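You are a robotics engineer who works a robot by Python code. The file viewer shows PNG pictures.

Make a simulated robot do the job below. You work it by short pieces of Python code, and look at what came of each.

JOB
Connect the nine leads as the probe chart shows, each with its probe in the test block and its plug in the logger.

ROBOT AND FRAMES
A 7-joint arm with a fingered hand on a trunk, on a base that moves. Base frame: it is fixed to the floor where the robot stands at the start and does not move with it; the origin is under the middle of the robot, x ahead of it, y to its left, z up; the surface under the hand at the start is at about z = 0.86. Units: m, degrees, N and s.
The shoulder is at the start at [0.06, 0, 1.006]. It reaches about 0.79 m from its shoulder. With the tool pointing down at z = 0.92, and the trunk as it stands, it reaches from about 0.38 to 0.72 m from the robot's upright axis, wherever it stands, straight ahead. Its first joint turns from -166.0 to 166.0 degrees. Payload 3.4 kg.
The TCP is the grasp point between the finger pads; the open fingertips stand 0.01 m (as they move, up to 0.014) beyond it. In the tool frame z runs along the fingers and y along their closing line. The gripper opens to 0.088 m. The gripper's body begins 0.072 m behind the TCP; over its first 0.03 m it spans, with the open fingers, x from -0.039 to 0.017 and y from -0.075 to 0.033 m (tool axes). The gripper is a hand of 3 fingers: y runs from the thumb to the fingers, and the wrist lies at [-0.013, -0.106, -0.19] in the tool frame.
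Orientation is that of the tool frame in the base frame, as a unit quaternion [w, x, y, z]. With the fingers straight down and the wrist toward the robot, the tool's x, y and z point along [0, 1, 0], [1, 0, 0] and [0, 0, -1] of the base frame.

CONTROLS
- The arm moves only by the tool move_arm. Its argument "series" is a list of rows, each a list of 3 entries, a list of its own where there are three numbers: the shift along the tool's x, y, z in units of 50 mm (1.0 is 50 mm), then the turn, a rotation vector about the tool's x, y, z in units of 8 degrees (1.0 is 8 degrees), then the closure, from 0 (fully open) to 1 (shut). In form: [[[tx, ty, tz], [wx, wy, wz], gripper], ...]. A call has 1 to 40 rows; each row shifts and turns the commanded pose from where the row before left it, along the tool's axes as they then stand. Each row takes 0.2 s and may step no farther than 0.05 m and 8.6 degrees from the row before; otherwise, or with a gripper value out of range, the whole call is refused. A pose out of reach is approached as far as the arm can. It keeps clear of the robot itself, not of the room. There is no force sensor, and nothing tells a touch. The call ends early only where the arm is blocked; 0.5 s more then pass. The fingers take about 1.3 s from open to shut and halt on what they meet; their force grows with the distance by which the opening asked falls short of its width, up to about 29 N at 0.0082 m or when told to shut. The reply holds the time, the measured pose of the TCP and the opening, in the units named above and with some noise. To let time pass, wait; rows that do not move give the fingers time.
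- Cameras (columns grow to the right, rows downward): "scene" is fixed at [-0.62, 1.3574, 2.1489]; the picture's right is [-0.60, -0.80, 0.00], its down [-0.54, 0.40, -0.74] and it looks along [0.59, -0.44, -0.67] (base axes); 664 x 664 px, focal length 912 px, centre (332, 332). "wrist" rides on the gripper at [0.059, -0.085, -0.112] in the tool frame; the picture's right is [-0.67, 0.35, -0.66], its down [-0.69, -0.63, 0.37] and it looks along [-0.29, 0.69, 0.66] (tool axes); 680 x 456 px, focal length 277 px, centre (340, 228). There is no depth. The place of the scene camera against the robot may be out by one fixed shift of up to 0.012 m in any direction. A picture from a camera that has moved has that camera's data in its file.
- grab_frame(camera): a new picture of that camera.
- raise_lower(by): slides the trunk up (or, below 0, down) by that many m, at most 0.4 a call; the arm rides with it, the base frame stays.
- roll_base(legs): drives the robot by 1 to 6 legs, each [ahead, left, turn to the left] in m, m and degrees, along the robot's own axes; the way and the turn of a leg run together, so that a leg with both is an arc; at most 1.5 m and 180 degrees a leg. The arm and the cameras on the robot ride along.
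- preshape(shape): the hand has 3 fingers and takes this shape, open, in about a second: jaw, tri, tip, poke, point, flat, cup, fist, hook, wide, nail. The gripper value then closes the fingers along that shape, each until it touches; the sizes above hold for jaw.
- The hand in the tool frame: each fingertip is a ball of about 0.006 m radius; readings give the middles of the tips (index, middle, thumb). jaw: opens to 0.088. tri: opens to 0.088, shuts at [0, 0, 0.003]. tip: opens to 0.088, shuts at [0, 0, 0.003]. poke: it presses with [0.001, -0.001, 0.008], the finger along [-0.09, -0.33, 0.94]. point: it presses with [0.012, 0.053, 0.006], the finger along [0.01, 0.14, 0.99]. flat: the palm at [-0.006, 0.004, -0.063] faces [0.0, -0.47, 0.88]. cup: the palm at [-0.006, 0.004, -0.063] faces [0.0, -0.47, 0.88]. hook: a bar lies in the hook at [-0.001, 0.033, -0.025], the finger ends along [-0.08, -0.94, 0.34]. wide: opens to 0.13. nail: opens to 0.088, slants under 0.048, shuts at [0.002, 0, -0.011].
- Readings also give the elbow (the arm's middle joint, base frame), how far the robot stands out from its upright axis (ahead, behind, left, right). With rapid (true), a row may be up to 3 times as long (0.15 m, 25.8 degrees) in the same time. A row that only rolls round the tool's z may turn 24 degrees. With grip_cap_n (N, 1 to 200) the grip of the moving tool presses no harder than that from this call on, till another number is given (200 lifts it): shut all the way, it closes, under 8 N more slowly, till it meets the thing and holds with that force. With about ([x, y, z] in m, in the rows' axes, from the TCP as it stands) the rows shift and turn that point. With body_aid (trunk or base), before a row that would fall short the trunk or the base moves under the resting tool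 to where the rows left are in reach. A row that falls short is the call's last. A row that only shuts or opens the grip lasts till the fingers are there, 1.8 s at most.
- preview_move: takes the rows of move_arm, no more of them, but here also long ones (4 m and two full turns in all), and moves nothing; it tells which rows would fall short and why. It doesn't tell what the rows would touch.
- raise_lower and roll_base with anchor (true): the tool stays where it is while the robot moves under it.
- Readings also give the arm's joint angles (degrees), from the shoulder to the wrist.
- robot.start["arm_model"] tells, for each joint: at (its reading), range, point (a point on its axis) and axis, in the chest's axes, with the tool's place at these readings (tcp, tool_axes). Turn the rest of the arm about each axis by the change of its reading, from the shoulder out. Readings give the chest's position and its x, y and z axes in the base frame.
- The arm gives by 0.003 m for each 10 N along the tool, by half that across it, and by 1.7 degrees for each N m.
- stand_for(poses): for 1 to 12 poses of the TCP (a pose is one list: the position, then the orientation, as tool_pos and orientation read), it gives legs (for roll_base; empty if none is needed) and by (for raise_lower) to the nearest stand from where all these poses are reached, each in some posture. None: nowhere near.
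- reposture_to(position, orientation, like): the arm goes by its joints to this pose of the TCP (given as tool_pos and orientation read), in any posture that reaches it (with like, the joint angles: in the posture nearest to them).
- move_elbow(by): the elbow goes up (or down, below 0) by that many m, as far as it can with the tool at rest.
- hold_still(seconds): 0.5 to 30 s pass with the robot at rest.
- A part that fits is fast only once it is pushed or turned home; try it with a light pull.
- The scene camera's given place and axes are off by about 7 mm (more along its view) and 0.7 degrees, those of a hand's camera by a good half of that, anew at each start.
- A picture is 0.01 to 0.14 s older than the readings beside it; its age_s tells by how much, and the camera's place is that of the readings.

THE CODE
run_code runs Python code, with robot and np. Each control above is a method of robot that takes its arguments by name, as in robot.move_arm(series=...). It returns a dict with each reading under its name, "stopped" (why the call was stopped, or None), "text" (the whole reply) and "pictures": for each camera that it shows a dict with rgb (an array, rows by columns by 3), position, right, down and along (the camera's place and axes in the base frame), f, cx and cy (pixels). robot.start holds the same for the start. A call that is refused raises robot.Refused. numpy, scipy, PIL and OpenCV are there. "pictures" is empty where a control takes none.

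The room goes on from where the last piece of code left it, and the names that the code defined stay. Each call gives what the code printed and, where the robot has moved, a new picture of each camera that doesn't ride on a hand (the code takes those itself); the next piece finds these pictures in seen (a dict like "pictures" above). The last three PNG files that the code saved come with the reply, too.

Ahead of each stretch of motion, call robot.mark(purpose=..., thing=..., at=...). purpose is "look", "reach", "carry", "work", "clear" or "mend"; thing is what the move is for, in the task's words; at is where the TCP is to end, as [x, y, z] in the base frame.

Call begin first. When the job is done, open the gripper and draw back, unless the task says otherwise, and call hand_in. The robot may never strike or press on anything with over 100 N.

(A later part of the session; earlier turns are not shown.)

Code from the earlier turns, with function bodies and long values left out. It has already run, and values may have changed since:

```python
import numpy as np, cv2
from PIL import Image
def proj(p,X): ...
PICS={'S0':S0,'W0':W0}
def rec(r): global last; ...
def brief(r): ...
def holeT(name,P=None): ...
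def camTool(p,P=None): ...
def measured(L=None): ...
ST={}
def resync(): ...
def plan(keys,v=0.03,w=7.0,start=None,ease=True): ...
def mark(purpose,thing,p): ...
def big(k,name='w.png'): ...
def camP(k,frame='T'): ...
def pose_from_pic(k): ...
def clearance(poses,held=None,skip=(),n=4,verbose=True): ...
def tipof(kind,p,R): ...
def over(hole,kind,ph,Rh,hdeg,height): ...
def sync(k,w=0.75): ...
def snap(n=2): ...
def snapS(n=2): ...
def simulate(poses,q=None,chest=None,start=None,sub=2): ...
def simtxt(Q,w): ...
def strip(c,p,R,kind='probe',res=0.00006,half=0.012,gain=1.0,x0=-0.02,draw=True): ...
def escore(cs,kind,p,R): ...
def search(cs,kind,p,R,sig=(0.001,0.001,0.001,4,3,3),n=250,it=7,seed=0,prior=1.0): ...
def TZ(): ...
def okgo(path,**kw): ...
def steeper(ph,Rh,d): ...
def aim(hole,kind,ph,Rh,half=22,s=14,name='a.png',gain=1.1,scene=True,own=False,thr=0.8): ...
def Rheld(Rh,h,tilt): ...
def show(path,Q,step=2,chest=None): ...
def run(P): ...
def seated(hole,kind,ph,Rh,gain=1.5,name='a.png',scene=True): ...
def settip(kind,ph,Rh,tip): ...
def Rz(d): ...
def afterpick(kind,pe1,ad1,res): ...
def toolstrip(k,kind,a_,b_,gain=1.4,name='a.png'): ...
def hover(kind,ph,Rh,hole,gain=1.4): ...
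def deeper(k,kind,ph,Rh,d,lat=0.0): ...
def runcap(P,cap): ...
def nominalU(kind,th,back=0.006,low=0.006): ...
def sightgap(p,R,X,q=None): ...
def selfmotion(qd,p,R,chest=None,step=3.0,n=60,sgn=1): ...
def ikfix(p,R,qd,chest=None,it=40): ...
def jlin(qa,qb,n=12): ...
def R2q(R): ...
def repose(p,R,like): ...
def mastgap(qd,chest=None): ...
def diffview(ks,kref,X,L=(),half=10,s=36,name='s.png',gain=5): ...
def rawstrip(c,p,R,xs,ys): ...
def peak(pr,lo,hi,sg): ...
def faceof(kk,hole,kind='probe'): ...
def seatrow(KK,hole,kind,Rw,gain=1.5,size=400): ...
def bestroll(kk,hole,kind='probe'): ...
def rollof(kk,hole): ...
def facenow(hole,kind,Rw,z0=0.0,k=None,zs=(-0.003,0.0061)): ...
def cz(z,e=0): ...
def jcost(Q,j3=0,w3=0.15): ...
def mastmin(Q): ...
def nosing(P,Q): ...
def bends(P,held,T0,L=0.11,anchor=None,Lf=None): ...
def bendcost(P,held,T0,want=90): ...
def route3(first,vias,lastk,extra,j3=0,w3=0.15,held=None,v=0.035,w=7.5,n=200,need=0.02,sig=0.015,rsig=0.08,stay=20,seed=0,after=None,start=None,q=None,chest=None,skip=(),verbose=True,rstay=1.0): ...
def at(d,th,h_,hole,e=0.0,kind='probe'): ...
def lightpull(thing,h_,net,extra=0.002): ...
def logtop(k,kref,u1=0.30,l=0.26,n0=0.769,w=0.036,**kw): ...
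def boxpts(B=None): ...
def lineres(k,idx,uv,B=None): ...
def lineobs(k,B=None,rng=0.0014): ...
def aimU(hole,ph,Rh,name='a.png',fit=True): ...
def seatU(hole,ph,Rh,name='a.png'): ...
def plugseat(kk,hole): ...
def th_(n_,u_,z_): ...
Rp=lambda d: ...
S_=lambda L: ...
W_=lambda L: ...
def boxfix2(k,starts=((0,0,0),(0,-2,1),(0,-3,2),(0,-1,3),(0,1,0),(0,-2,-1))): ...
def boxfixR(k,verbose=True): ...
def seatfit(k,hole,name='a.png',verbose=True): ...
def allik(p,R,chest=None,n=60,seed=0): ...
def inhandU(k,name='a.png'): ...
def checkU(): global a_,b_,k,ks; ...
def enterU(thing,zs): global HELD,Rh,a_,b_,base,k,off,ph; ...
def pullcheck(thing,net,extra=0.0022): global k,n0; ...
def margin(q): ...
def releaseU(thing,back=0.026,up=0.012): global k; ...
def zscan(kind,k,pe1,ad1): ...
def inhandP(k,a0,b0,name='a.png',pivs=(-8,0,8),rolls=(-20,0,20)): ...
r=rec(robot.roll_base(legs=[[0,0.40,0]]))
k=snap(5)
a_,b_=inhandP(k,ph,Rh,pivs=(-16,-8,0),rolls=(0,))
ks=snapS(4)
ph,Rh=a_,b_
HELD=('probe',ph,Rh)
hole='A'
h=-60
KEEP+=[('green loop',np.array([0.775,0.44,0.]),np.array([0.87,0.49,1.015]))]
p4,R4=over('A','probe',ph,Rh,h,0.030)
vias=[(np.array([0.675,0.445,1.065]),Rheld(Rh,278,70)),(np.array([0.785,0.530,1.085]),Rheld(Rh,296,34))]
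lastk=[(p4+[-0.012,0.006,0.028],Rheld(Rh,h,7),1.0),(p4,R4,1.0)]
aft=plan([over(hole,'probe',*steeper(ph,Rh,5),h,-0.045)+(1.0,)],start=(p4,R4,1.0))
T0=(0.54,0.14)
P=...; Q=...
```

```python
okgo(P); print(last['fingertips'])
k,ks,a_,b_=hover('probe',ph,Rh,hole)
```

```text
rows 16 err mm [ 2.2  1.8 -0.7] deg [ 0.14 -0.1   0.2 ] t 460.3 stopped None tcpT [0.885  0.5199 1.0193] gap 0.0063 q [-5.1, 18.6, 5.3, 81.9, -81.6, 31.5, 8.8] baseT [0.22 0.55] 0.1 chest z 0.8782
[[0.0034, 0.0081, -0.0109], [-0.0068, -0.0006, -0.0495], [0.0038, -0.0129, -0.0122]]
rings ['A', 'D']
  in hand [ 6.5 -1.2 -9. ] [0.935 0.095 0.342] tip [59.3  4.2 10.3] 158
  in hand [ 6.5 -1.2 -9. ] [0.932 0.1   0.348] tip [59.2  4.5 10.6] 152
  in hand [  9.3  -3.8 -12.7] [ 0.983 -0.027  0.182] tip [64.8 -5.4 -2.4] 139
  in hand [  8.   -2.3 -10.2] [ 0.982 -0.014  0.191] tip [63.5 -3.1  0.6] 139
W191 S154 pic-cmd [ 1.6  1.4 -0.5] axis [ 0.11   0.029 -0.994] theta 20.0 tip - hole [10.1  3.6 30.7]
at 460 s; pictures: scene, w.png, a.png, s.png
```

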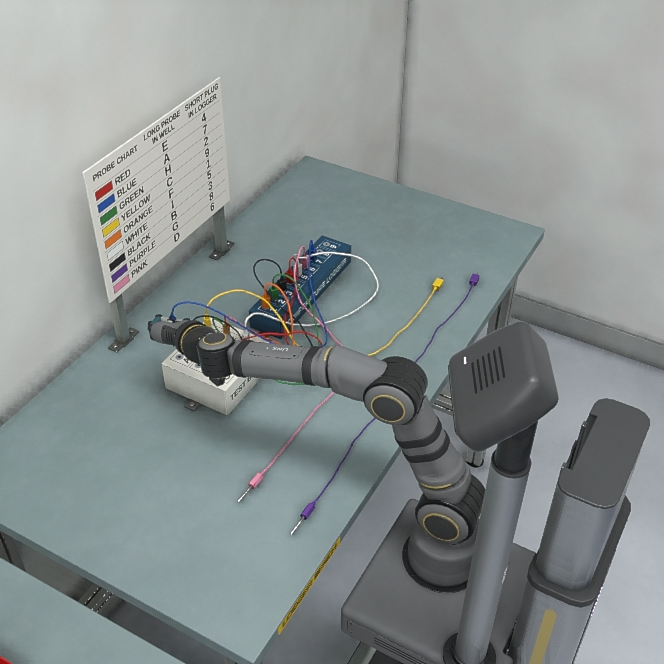

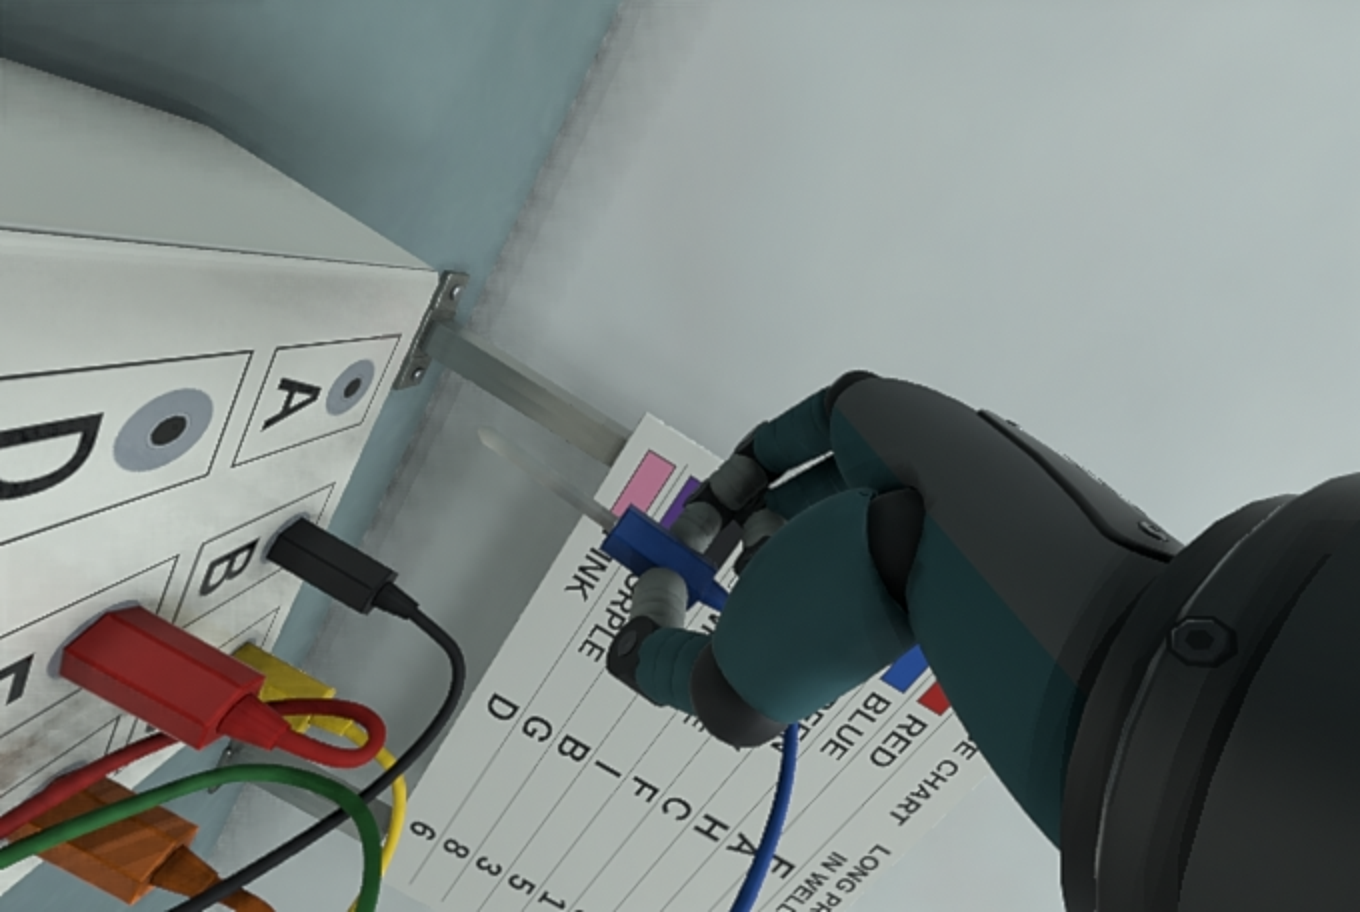

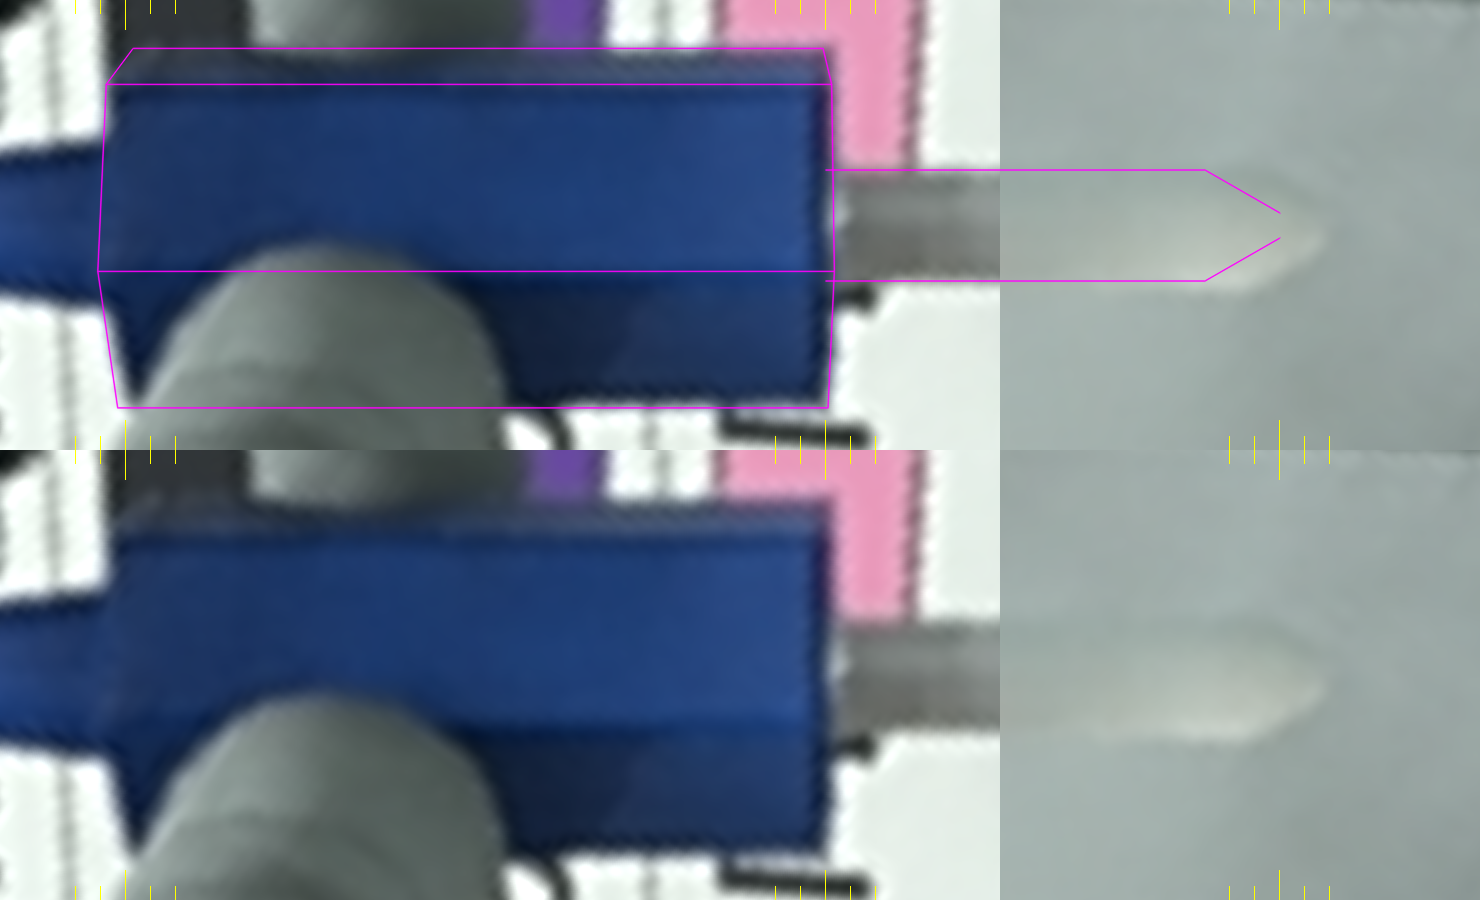

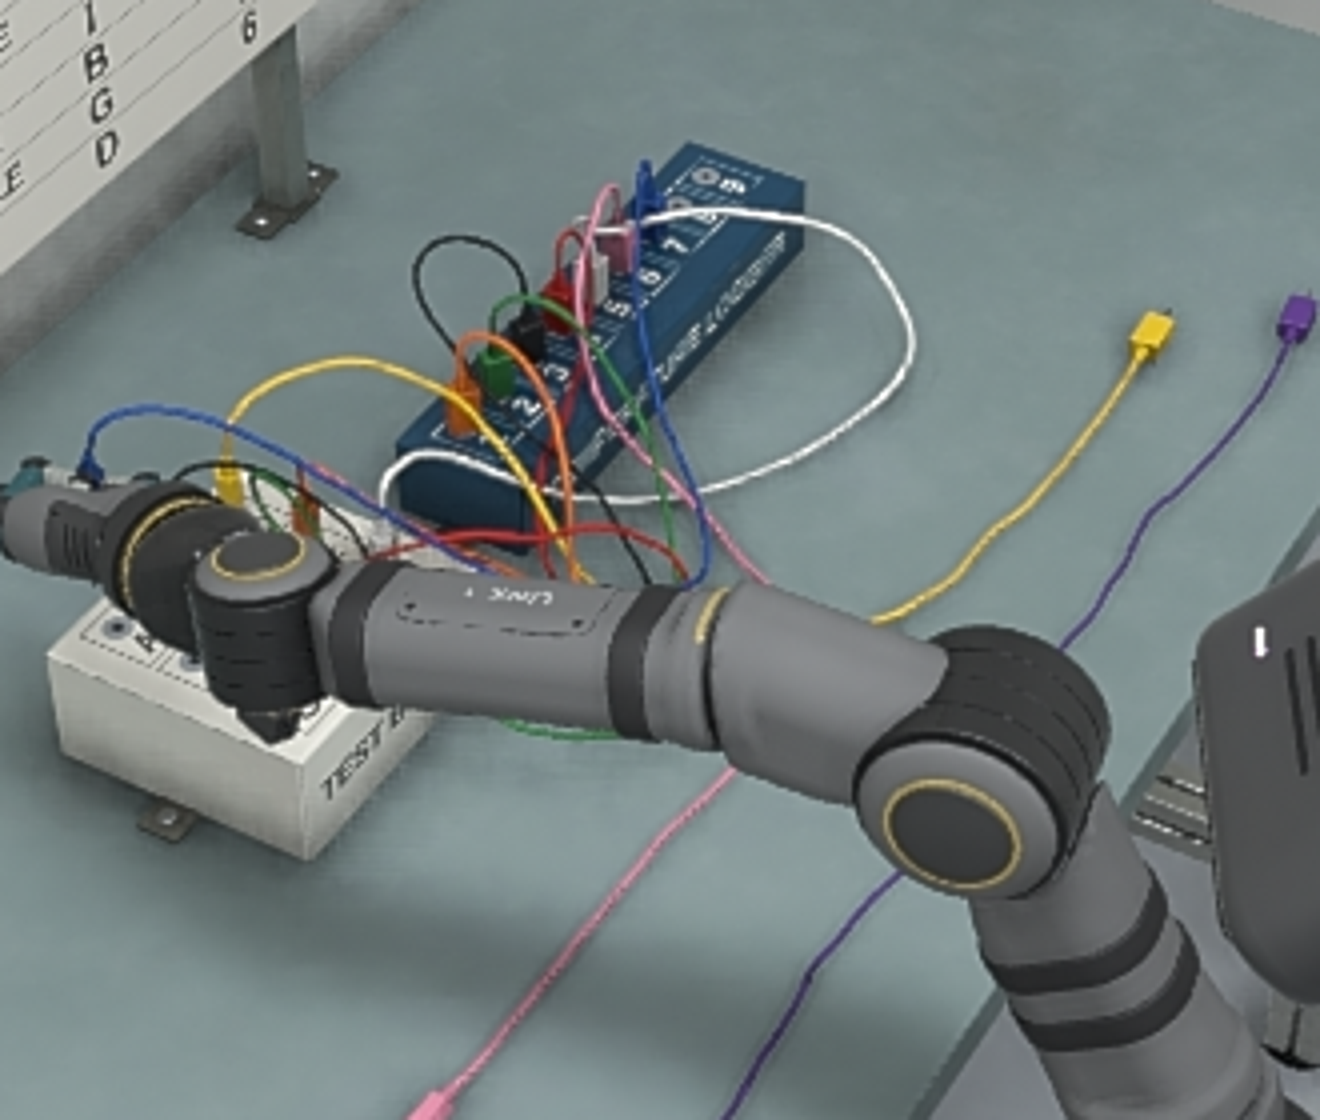

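```python
def tipfit(k,kind,a_,b_,dx,dl=0.0):
    """the tip shows dx further along the axis and dl to the side (strip down +); keep the handle, turn it about the pinch"""
    c=camTool(PICS[k]); tip=tipof(kind,a_,b_); v=tip-c['position']; v/=np.linalg.norm(v); s_=np.cross(b_[:,0],v); s_/=np.linalg.norm(s_)
    X=tip+b_[:,0]*dx+s_*dl; d=X-c['position']; d/=np.linalg.norm(d)
    ft=np.array(last['fingertips']); ctr=a_+b_[:,0]*(((ft[0]+ft[2])/2-a_)@b_[:,0]); L=np.linalg.norm(tip-ctr)
    w=c['position']-ctr; B=w@d; disc=B*B-(w@w-L*L); ts=[-B+np.sqrt(max(disc,0)),-B-np.sqrt(max(disc,0))]
    cand=[c['position']+t*d for t in ts]; X=min(cand,key=lambda x:np.linalg.norm(x-tip))
    a2,b2=settip(kind,a_,b_,X); print('tip',(X*1e3).round(1),'axis',b2[:,0].round(3),'theta',round(np.degrees(np.arcsin(b2[2,0])),1),'other',(cand[1]*1e3).round(1)); return a2,b2
for dx in (0.0014,0.0022,0.0018): a2,b2=tipfit(k,'probe',a_,b_,dx,0.0)
toolstrip(k,'probe',a2,b2,1.4)
```

```text
tip [60.7  1.6  6.8] axis [0.958 0.052 0.283] theta 16.5 other [ 61.  -15.6 -18.4]
tip [61.4 -0.2  4.3] axis [0.97  0.023 0.242] theta 14.0 other [ 61.6 -14.2 -16.3]
tip [61.1  0.8  5.6] axis [0.964 0.038 0.264] theta 15.3 other [ 61.3 -14.9 -17.4]
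at 460 s; pictures: a.png
```

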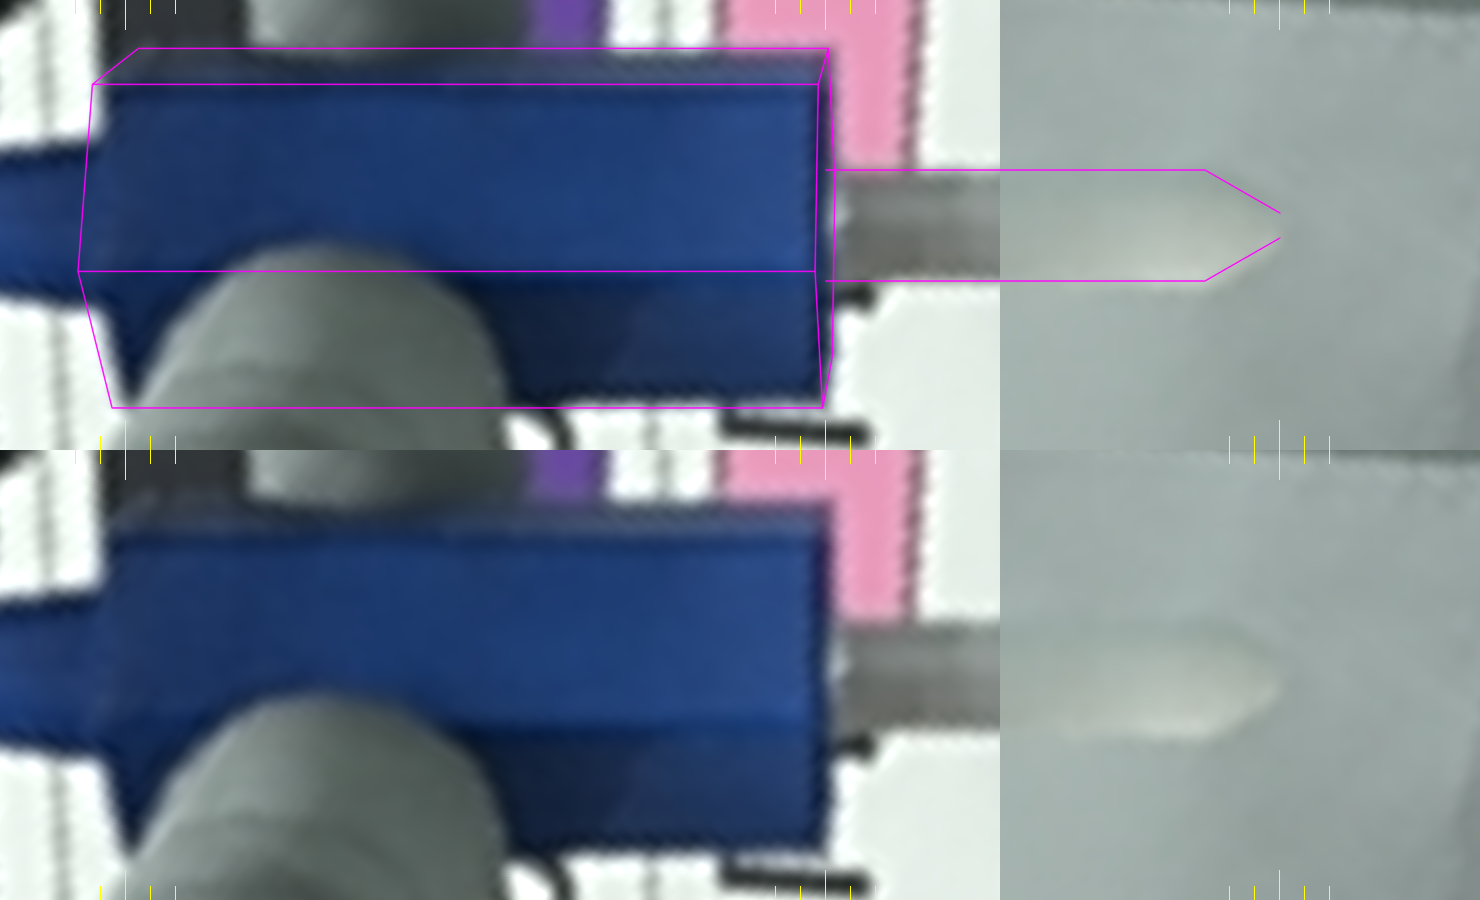

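```python
c_=camTool(PICS[k]); s0=proj(c_,tipof('probe',a2,b2))
ph,Rh=tipfit(k,'probe',a2,b2,0.0,0.0004); 
im=strip(c_,ph,Rh,'probe',res=0.00004,half=0.009,gain=1.4,draw=True,x0=-0.019); Image.fromarray(im[:,-480:]).save('t.png')
HELD=('probe',ph,Rh); sync(k,0.85); h=-63
p5,R5=over(hole,'probe',ph,Rh,h,0.0035)
path=plan([(p5+[0,0,0.009],R5,1.0),(p5,R5,1.0)],v=0.009,w=3)
clearance(path,HELD,n=4); okgo(path,fuse=0)
k=aim(hole,'probe',ph,Rh,scene=False,own=True,gain=1.2); toolstrip(k,'probe',ph,Rh,1.3,name='strip.png')
```

```text
tip [61.   0.4  5.9] axis [0.963 0.033 0.267] theta 15.5 other [ 61.2 -15.2 -17.2]
clear: block 4mm pin@4, green loop 20mm tip_@3, tail E 37mm tip_@4, tail B 38mm body@4
rows 5 err mm [-1.6 -0.8  1.2] deg [-0.22 -0.01  0.13] t 462.5 stopped None tcpT [0.8792 0.5168 0.9946] gap 0.0063 q [-7.6, 19.9, 3.5, 85.6, -89.7, 34.9, 15.5] baseT [0.22 0.55] 0.1 chest z 0.8782
W192 rings ['A', 'D'] pic-cmd [-1.  -0.9  1.3] meas-cmd [-1.6 -0.8  1.2] tip - hole [-1.  -1.2  4.8]
at 462 s; pictures: scene, t.png, a.png, strip.png
```

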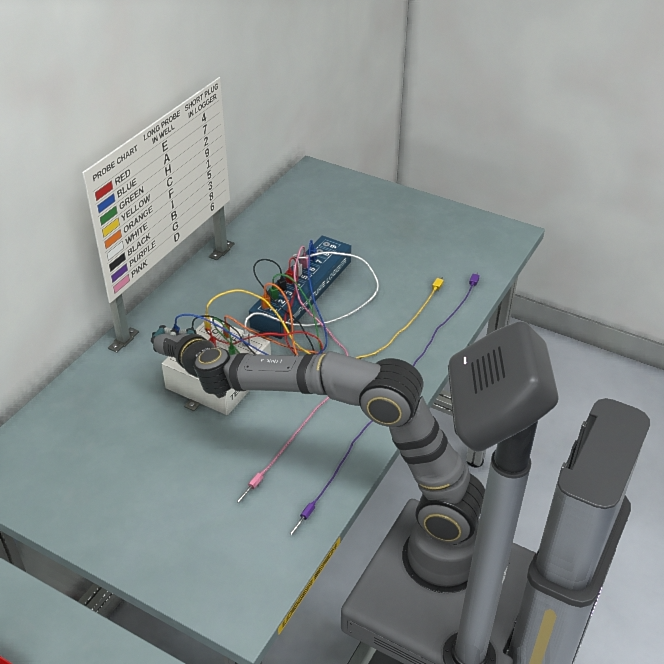

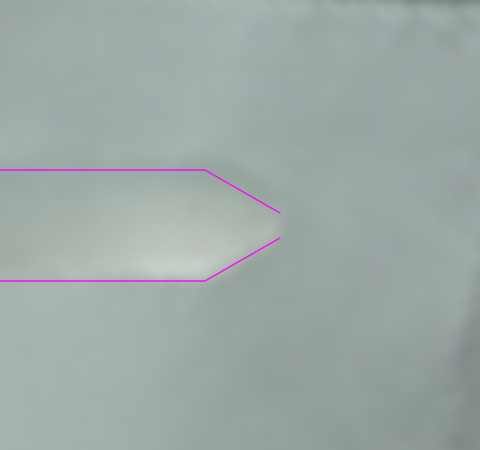

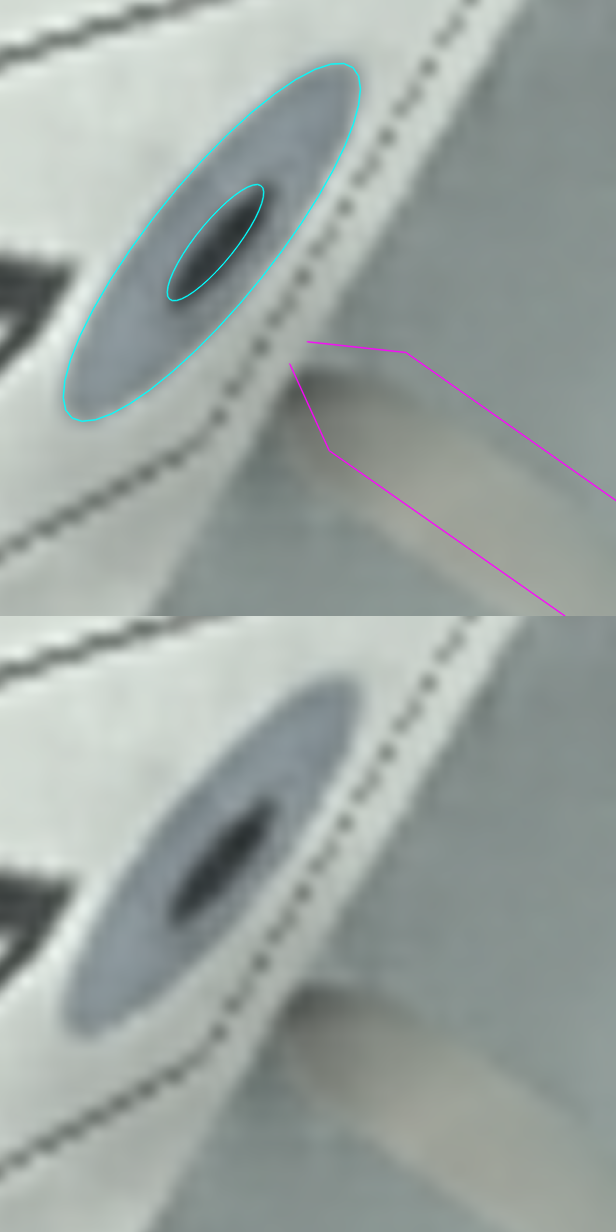

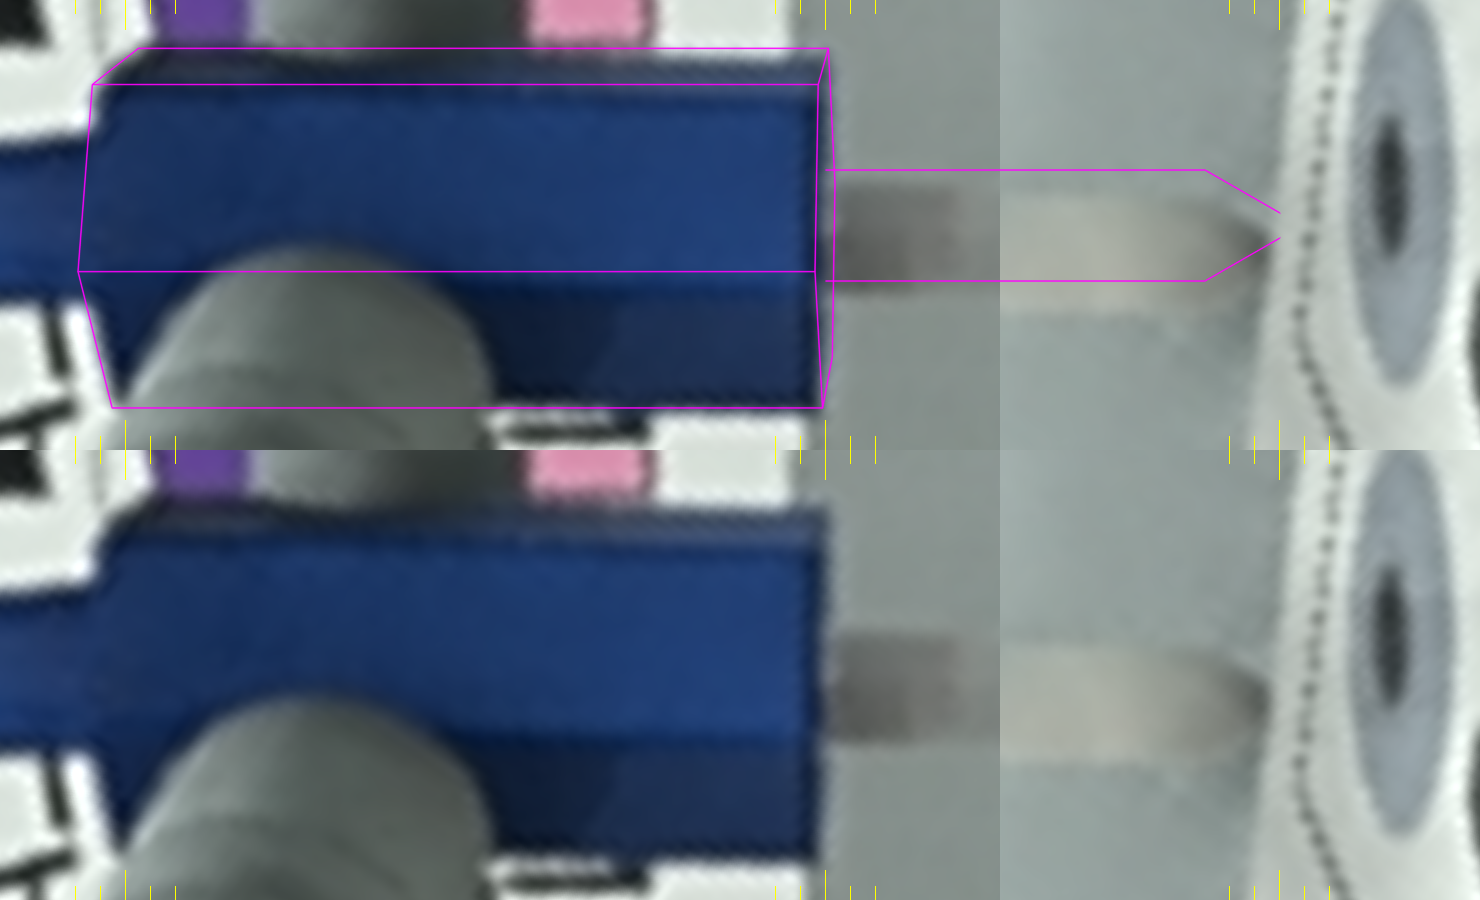

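```python
a1=ph-Rh[:,0]*0.00015
a2,b2=tipfit(k,'probe',a1,Rh,-0.0001,0.00115)
toolstrip(k,'probe',a2,b2,1.3,name='strip.png')
pt,Rt=pose_from_pic(k); print('tip - hole',((pt+Rt@tipof('probe',a2,b2)-holeT(hole))*1e3).round(1),'axis',(Rt@b2[:,0]).round(3))
cw=camP(k,'tool')
for s_ in range(4):
    a3,b3,sc=search([cw],'probe',a2,b2,sig=(0.0006,0.0007,0.0007,4,2,2),n=160,it=7,seed=s_); print((a3*1e3).round(1),b3[:,0].round(3),(tipof('probe',a3,b3)*1e3).round(1),round(sc),((pt+Rt@tipof('probe',a3,b3)-holeT(hole))*1e3).round(1))
print(round(escore([cw],'probe',a2,b2)),last['fingertips'])
```

```text
tip [60.6 -0.3  6.7] axis [0.959 0.02  0.283] theta 16.4 other [ 60.9 -16.  -16.8]
tip - hole [-1.2 -2.3  5. ] axis [-0.004 -0.024 -1.   ]
[ 6.1 -0.8 -8.3] [0.945 0.044 0.324] [59.5  1.7 10. ] 193 [ 2.1 -4.5  5.1]
[ 6.8 -2.1 -9.8] [0.951 0.041 0.306] [60.5  0.2  7.5] 190 [-0.4 -2.8  4.9]
[ 6.8 -2.1 -9.8] [0.95  0.042 0.308] [60.5  0.3  7.6] 190 [-0.4 -2.8  4.9]
[ 6.3 -1.2 -8.9] [0.946 0.044 0.32 ] [59.8  1.2  9.2] 180 [ 1.3 -3.9  5. ]
154 [[0.0034, 0.0081, -0.0109], [-0.0068, -0.0006, -0.0495], [0.0036, -0.0117, -0.0124]]
at 462 s; pictures: strip.png
```

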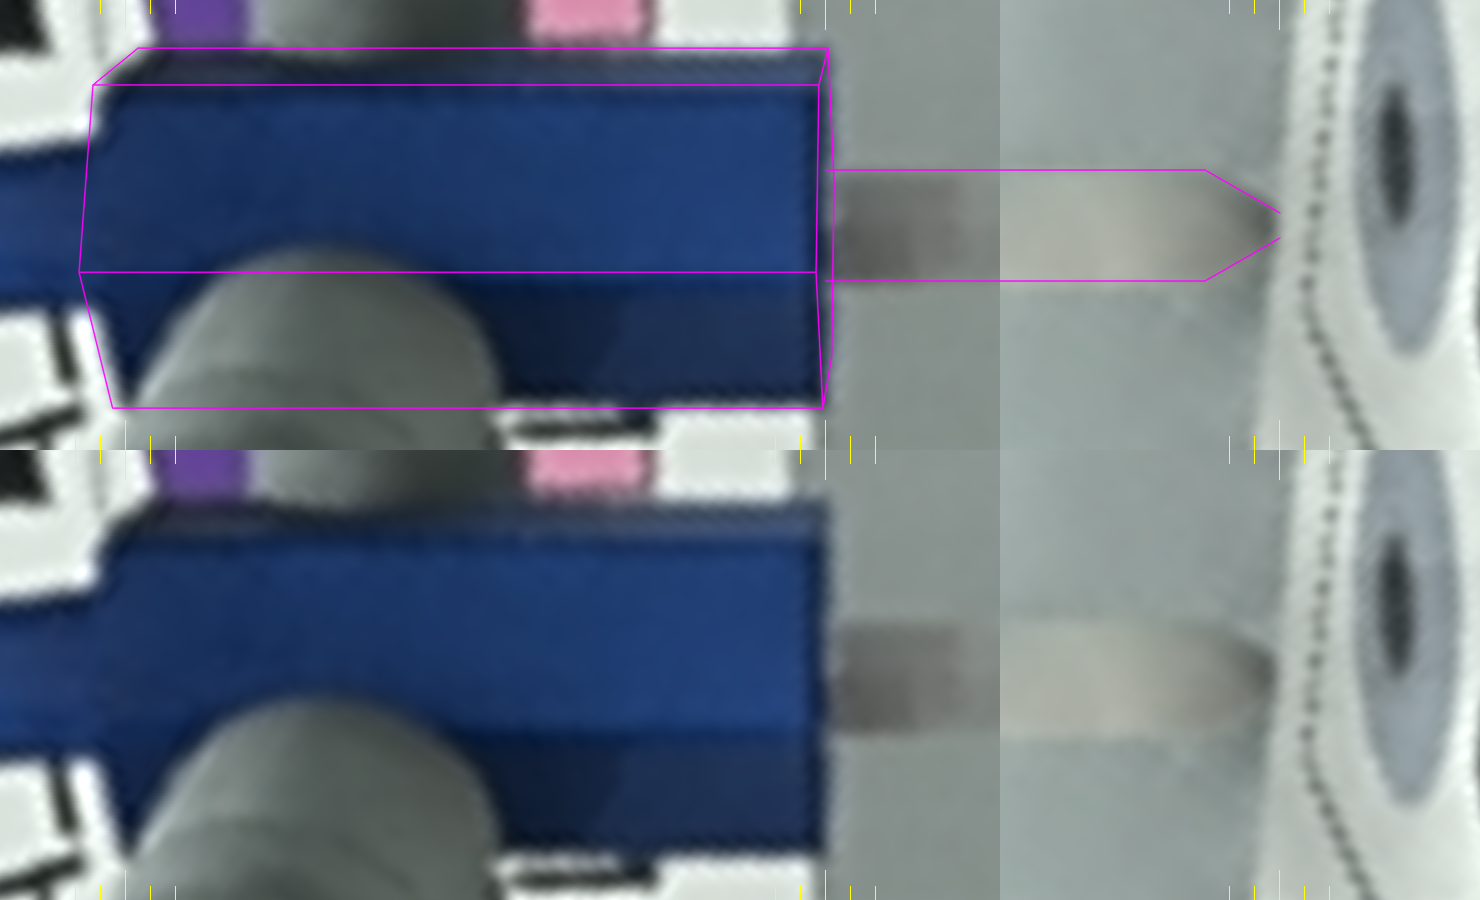

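```python
ph,Rh,sc=search([cw],'probe',a2,b2,sig=(0.0006,0.0007,0.0007,4,2,2),n=160,it=7,seed=1); HELD=('probe',ph,Rh)
base=measured()[0]-ST['p']; off=pt-ST['p']; print('base',(base*1e3).round(1),'off',(off*1e3).round(1))
P=[(over(hole,'probe',ph,Rh,h,z_)[0]-off,over(hole,'probe',ph,Rh,h,z_)[1],1.0) for z_ in (0.0035,0.0022,0.0012)]
mark('work','blue probe',over(hole,'probe',ph,Rh,h,-0.0425)[0]); run(P)
k=aim(hole,'probe',ph,Rh,scene=False,own=True,gain=1.2); toolstrip(k,'probe',ph,Rh,1.3,name='strip.png')
```

```text
base [-1.6 -0.8  1.2] off [-1.  -0.9  1.3]
lag [-2.5 -1.5  0. ] [-0.21  0.12 -0.08] t 463.5 stopped None tcpT [0.8807 0.5165 0.9891] gap 0.0063 q [-6.7, 20.4, 4.3, 84.1, -84.9, 34.5, 11.7] baseT [0.22 0.55] 0.1 chest z 0.8778
[[0.0034, 0.0081, -0.0109], [-0.0068, -0.0006, -0.0495], [0.0036, -0.0117, -0.0124]]
W193 rings ['D', 'G'] pic-cmd [-1.5 -1.4  0.9] meas-cmd [-2.5 -1.5  0. ] tip - hole [-0.7 -0.6  0.8]
at 463 s; pictures: scene, a.png, strip.png
```

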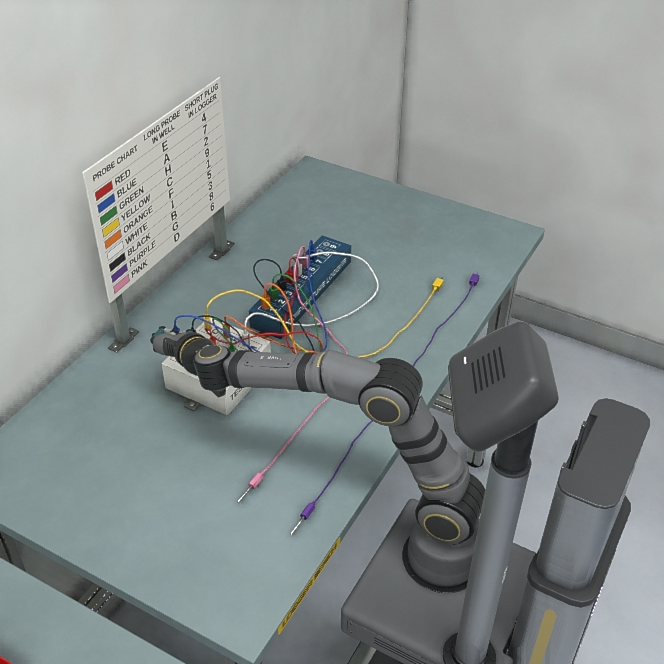

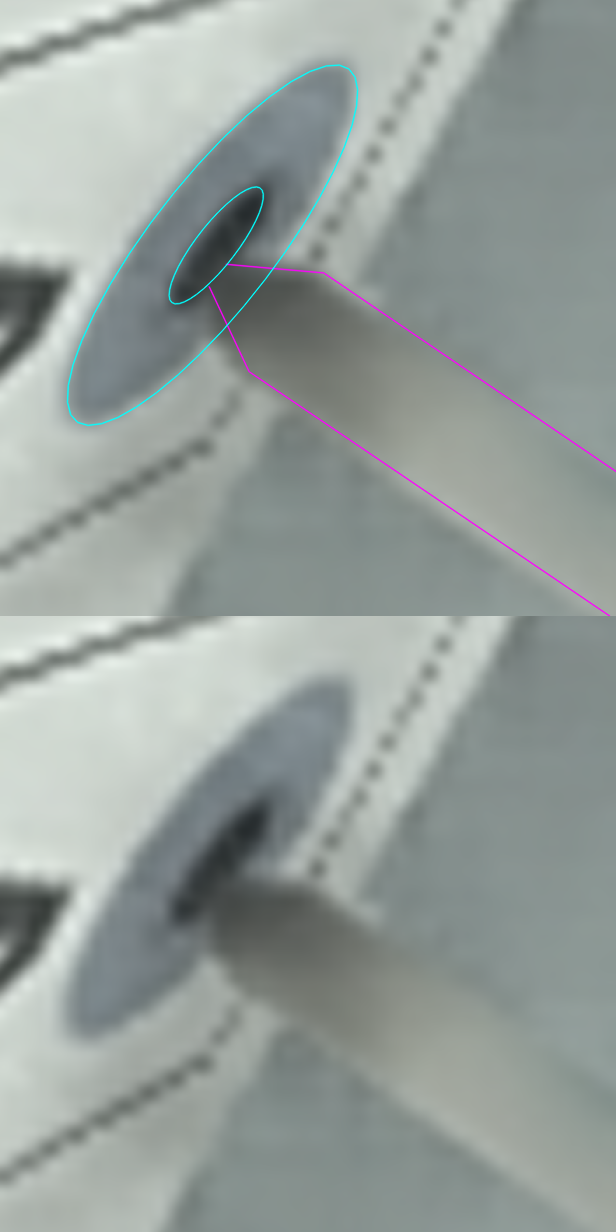

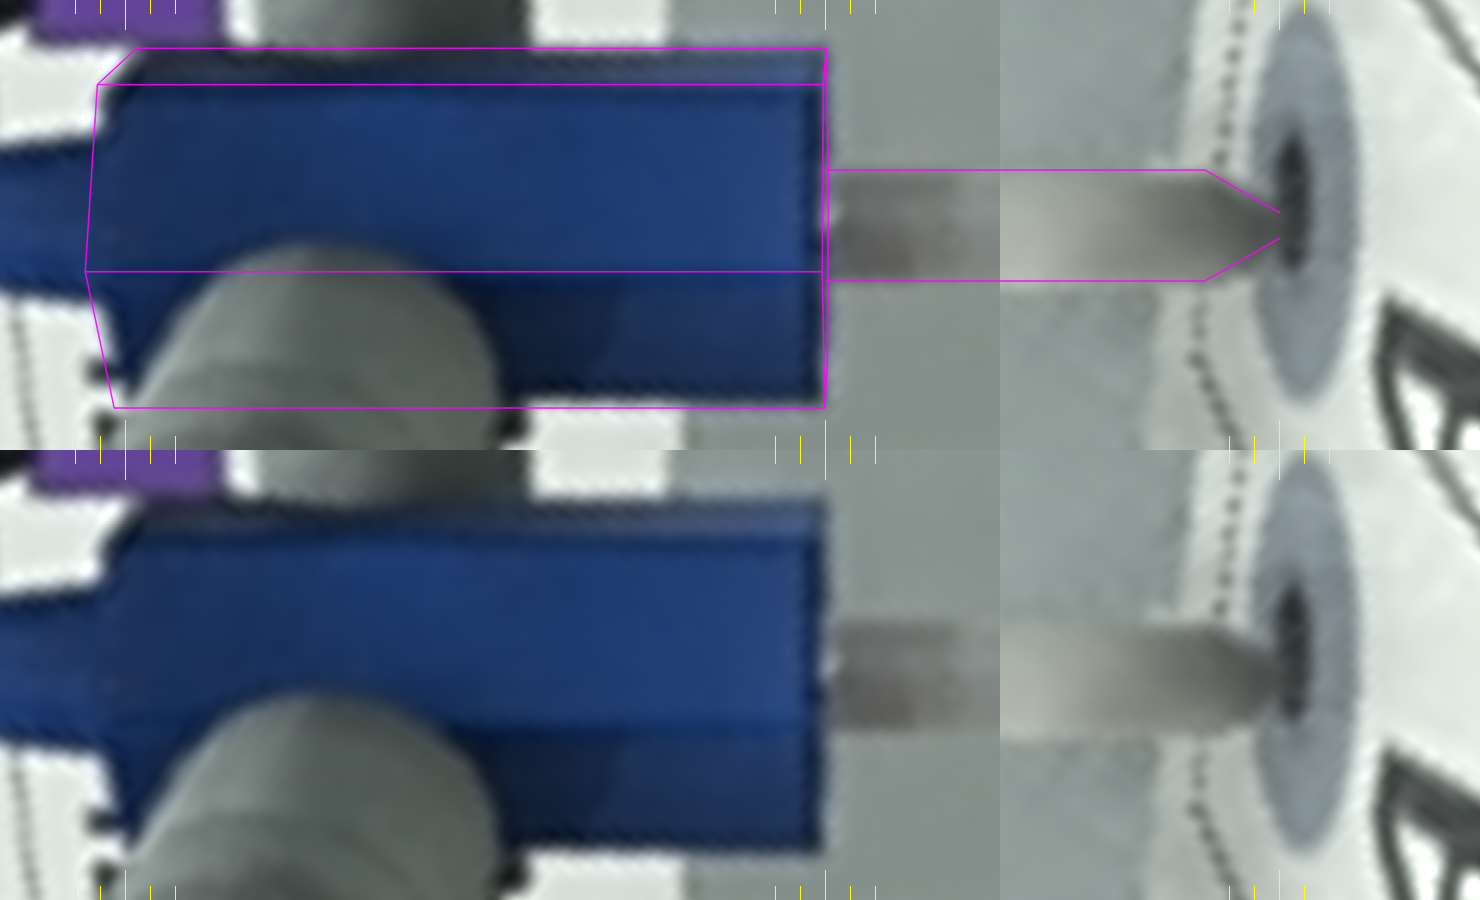

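```python
pt,Rt=pose_from_pic(k); off=pt-ST['p']+[0,-0.0002,0]; base=0.5*(base+measured()[0]-ST['p'])
P=[(over(hole,'probe',ph,Rh,h,z_)[0]-off,over(hole,'probe',ph,Rh,h,z_)[1],1.0) for z_ in (0.0003,-0.0015,-0.004,-0.007)]
run(P)
k=aim(hole,'probe',ph,Rh,scene=False,own=False,gain=1.2); toolstrip(k,'probe',ph,Rh,1.3,name='strip.png')
```

```text
lag [-1.9 -1.2  0.2] [-0.28  0.13  0.08] t 464.7 stopped None tcpT [0.8807 0.5181 0.9829] gap 0.0063 q [-7.2, 21.0, 3.9, 84.8, -86.7, 34.4, 14.0] baseT [0.22 0.55] 0.1 chest z 0.8778
[[0.0034, 0.0081, -0.0109], [-0.0068, -0.0006, -0.0495], [0.0036, -0.0117, -0.0124]]
W194 rings ['D', 'G'] pic-cmd [-0.7 -0.4  0.3] meas-cmd [-1.9 -1.2  0.2] tip - hole [ 0.7  0.9 -7.7]
at 465 s; pictures: scene, a.png, strip.png
```

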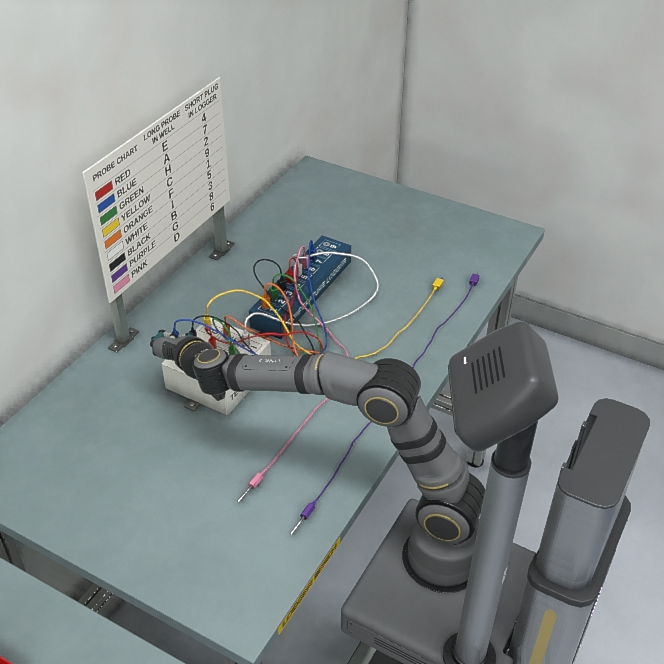

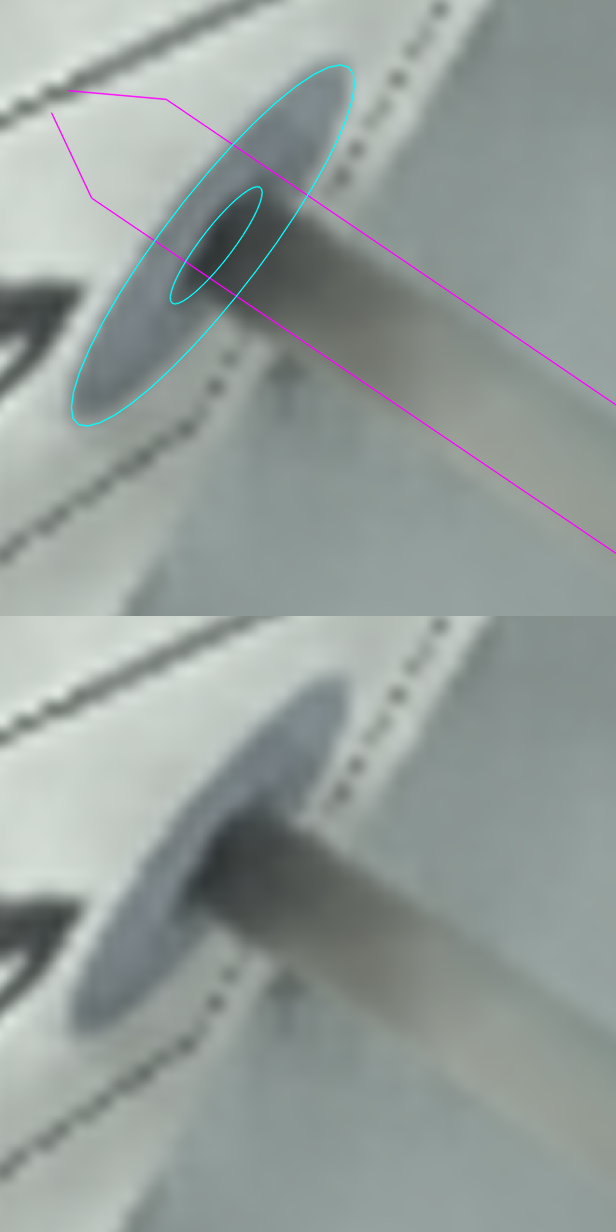

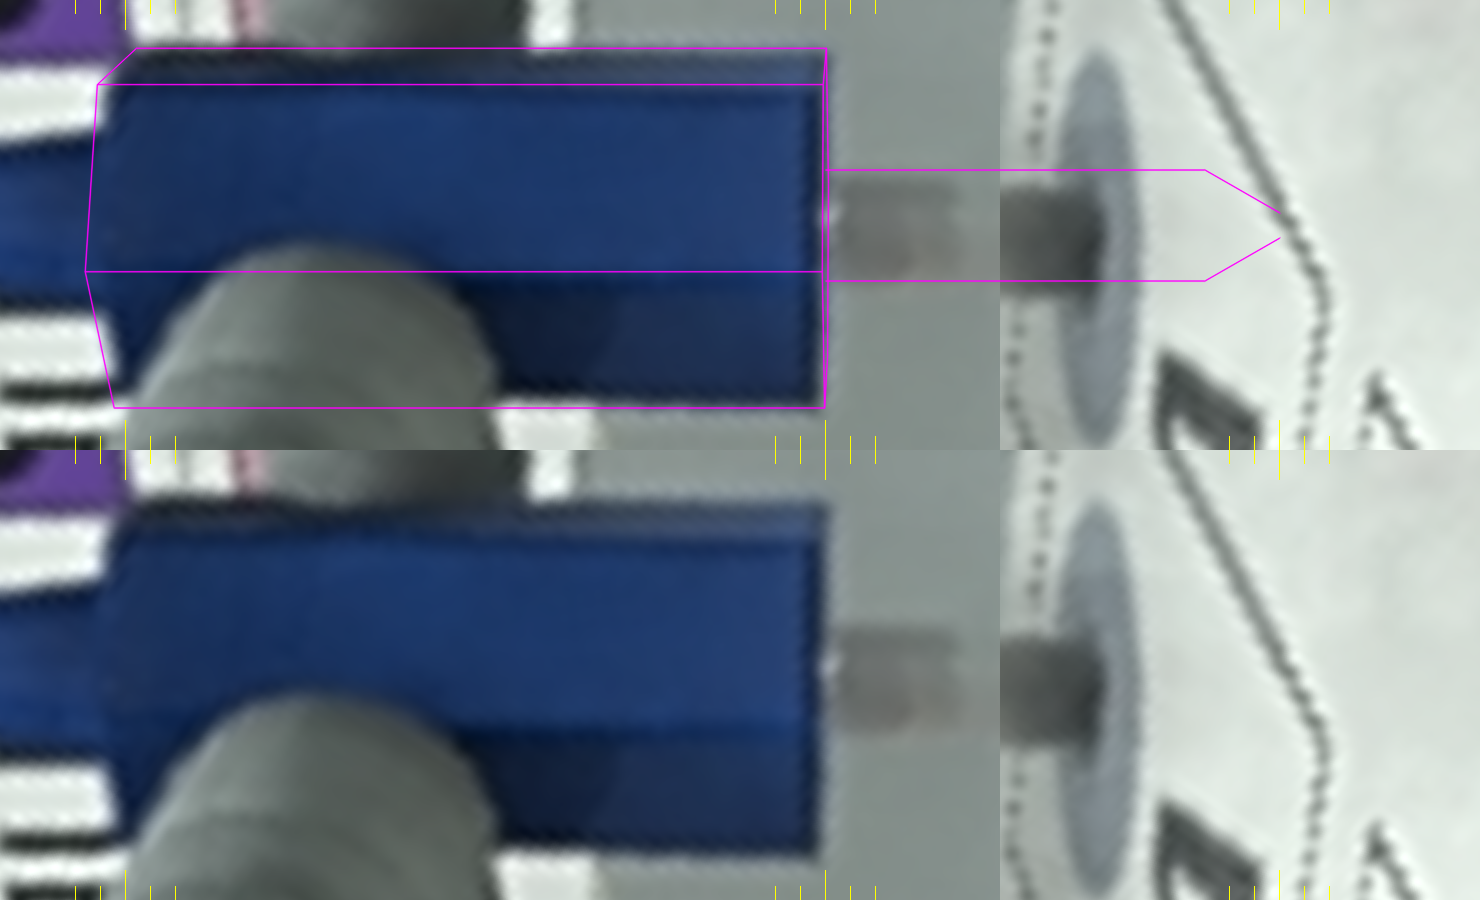

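```python
pt,Rt=pose_from_pic(k); off=0.7*(pt-ST['p'])+0.3*off; corr=-off; th0=np.degrees(np.arcsin(Rh[2,0])); base=measured()[0]-ST['p']; print(th0,(corr*1e3).round(1))
def sinkrows(hole,h0,h1,th1=27):
    S=[(0.013,0.2,0),(0.019,0.4,0),(0.025,0.6,0.0005),(0.031,0.8,0.001),(0.036,0.95,0.002),(0.040,1,0.0035),(0.0425,1,0.005),(0.0425,1,0.0065)]
    return [at(d,th0+(th1-th0)*t,h0+(h1-h0)*t,hole,e) for d,t,e in S]
P=sinkrows(hole,h,-65); clearance(P,None,n=5); print(simtxt(*simulate(P)))
runcap(P,22); h=-65
k,face=seated(hole,'probe',*steeper(ph,Rh,27-th0),scene=False); big(k)
```

```text
17.827803273416507 [ 0.9  0.8 -0.5]
clear: block 4mm itip@7, green loop 20mm tip_@7, in E 25mm tip_@7, in B 28mm ttip@7, tail E 31mm tip_@7
end [ -5.  24.   5.  84. -79.  33.  15.] j1 -7..-5 j4 84..85 j5 -85..-77 j6 33..34 j7 12..15 step 2 miss 0
lag [-2.  -0.3  5.7] t 466.8 stopped None tcpT [0.8809 0.5171 0.9442] gap 0.006 q [-5.0, 23.0, 5.1, 84.6, -78.3, 33.0, 14.1] baseT [0.22 0.55] 0.1 chest z 0.8788
[[0.0034, 0.0081, -0.0109], [-0.0068, -0.0006, -0.0495], [0.0022, -0.0123, -0.0122]]
W195 rings [] pic-cmd [-1.9 -0.1  5.5] face - hole [ 0.7 -0.6 -0.3] axis [ 0.009  0.01  -1.   ] in hand [ 5.  -1.3 -9.3] score 132
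at 467 s; pictures: scene, a.png, w.png
```

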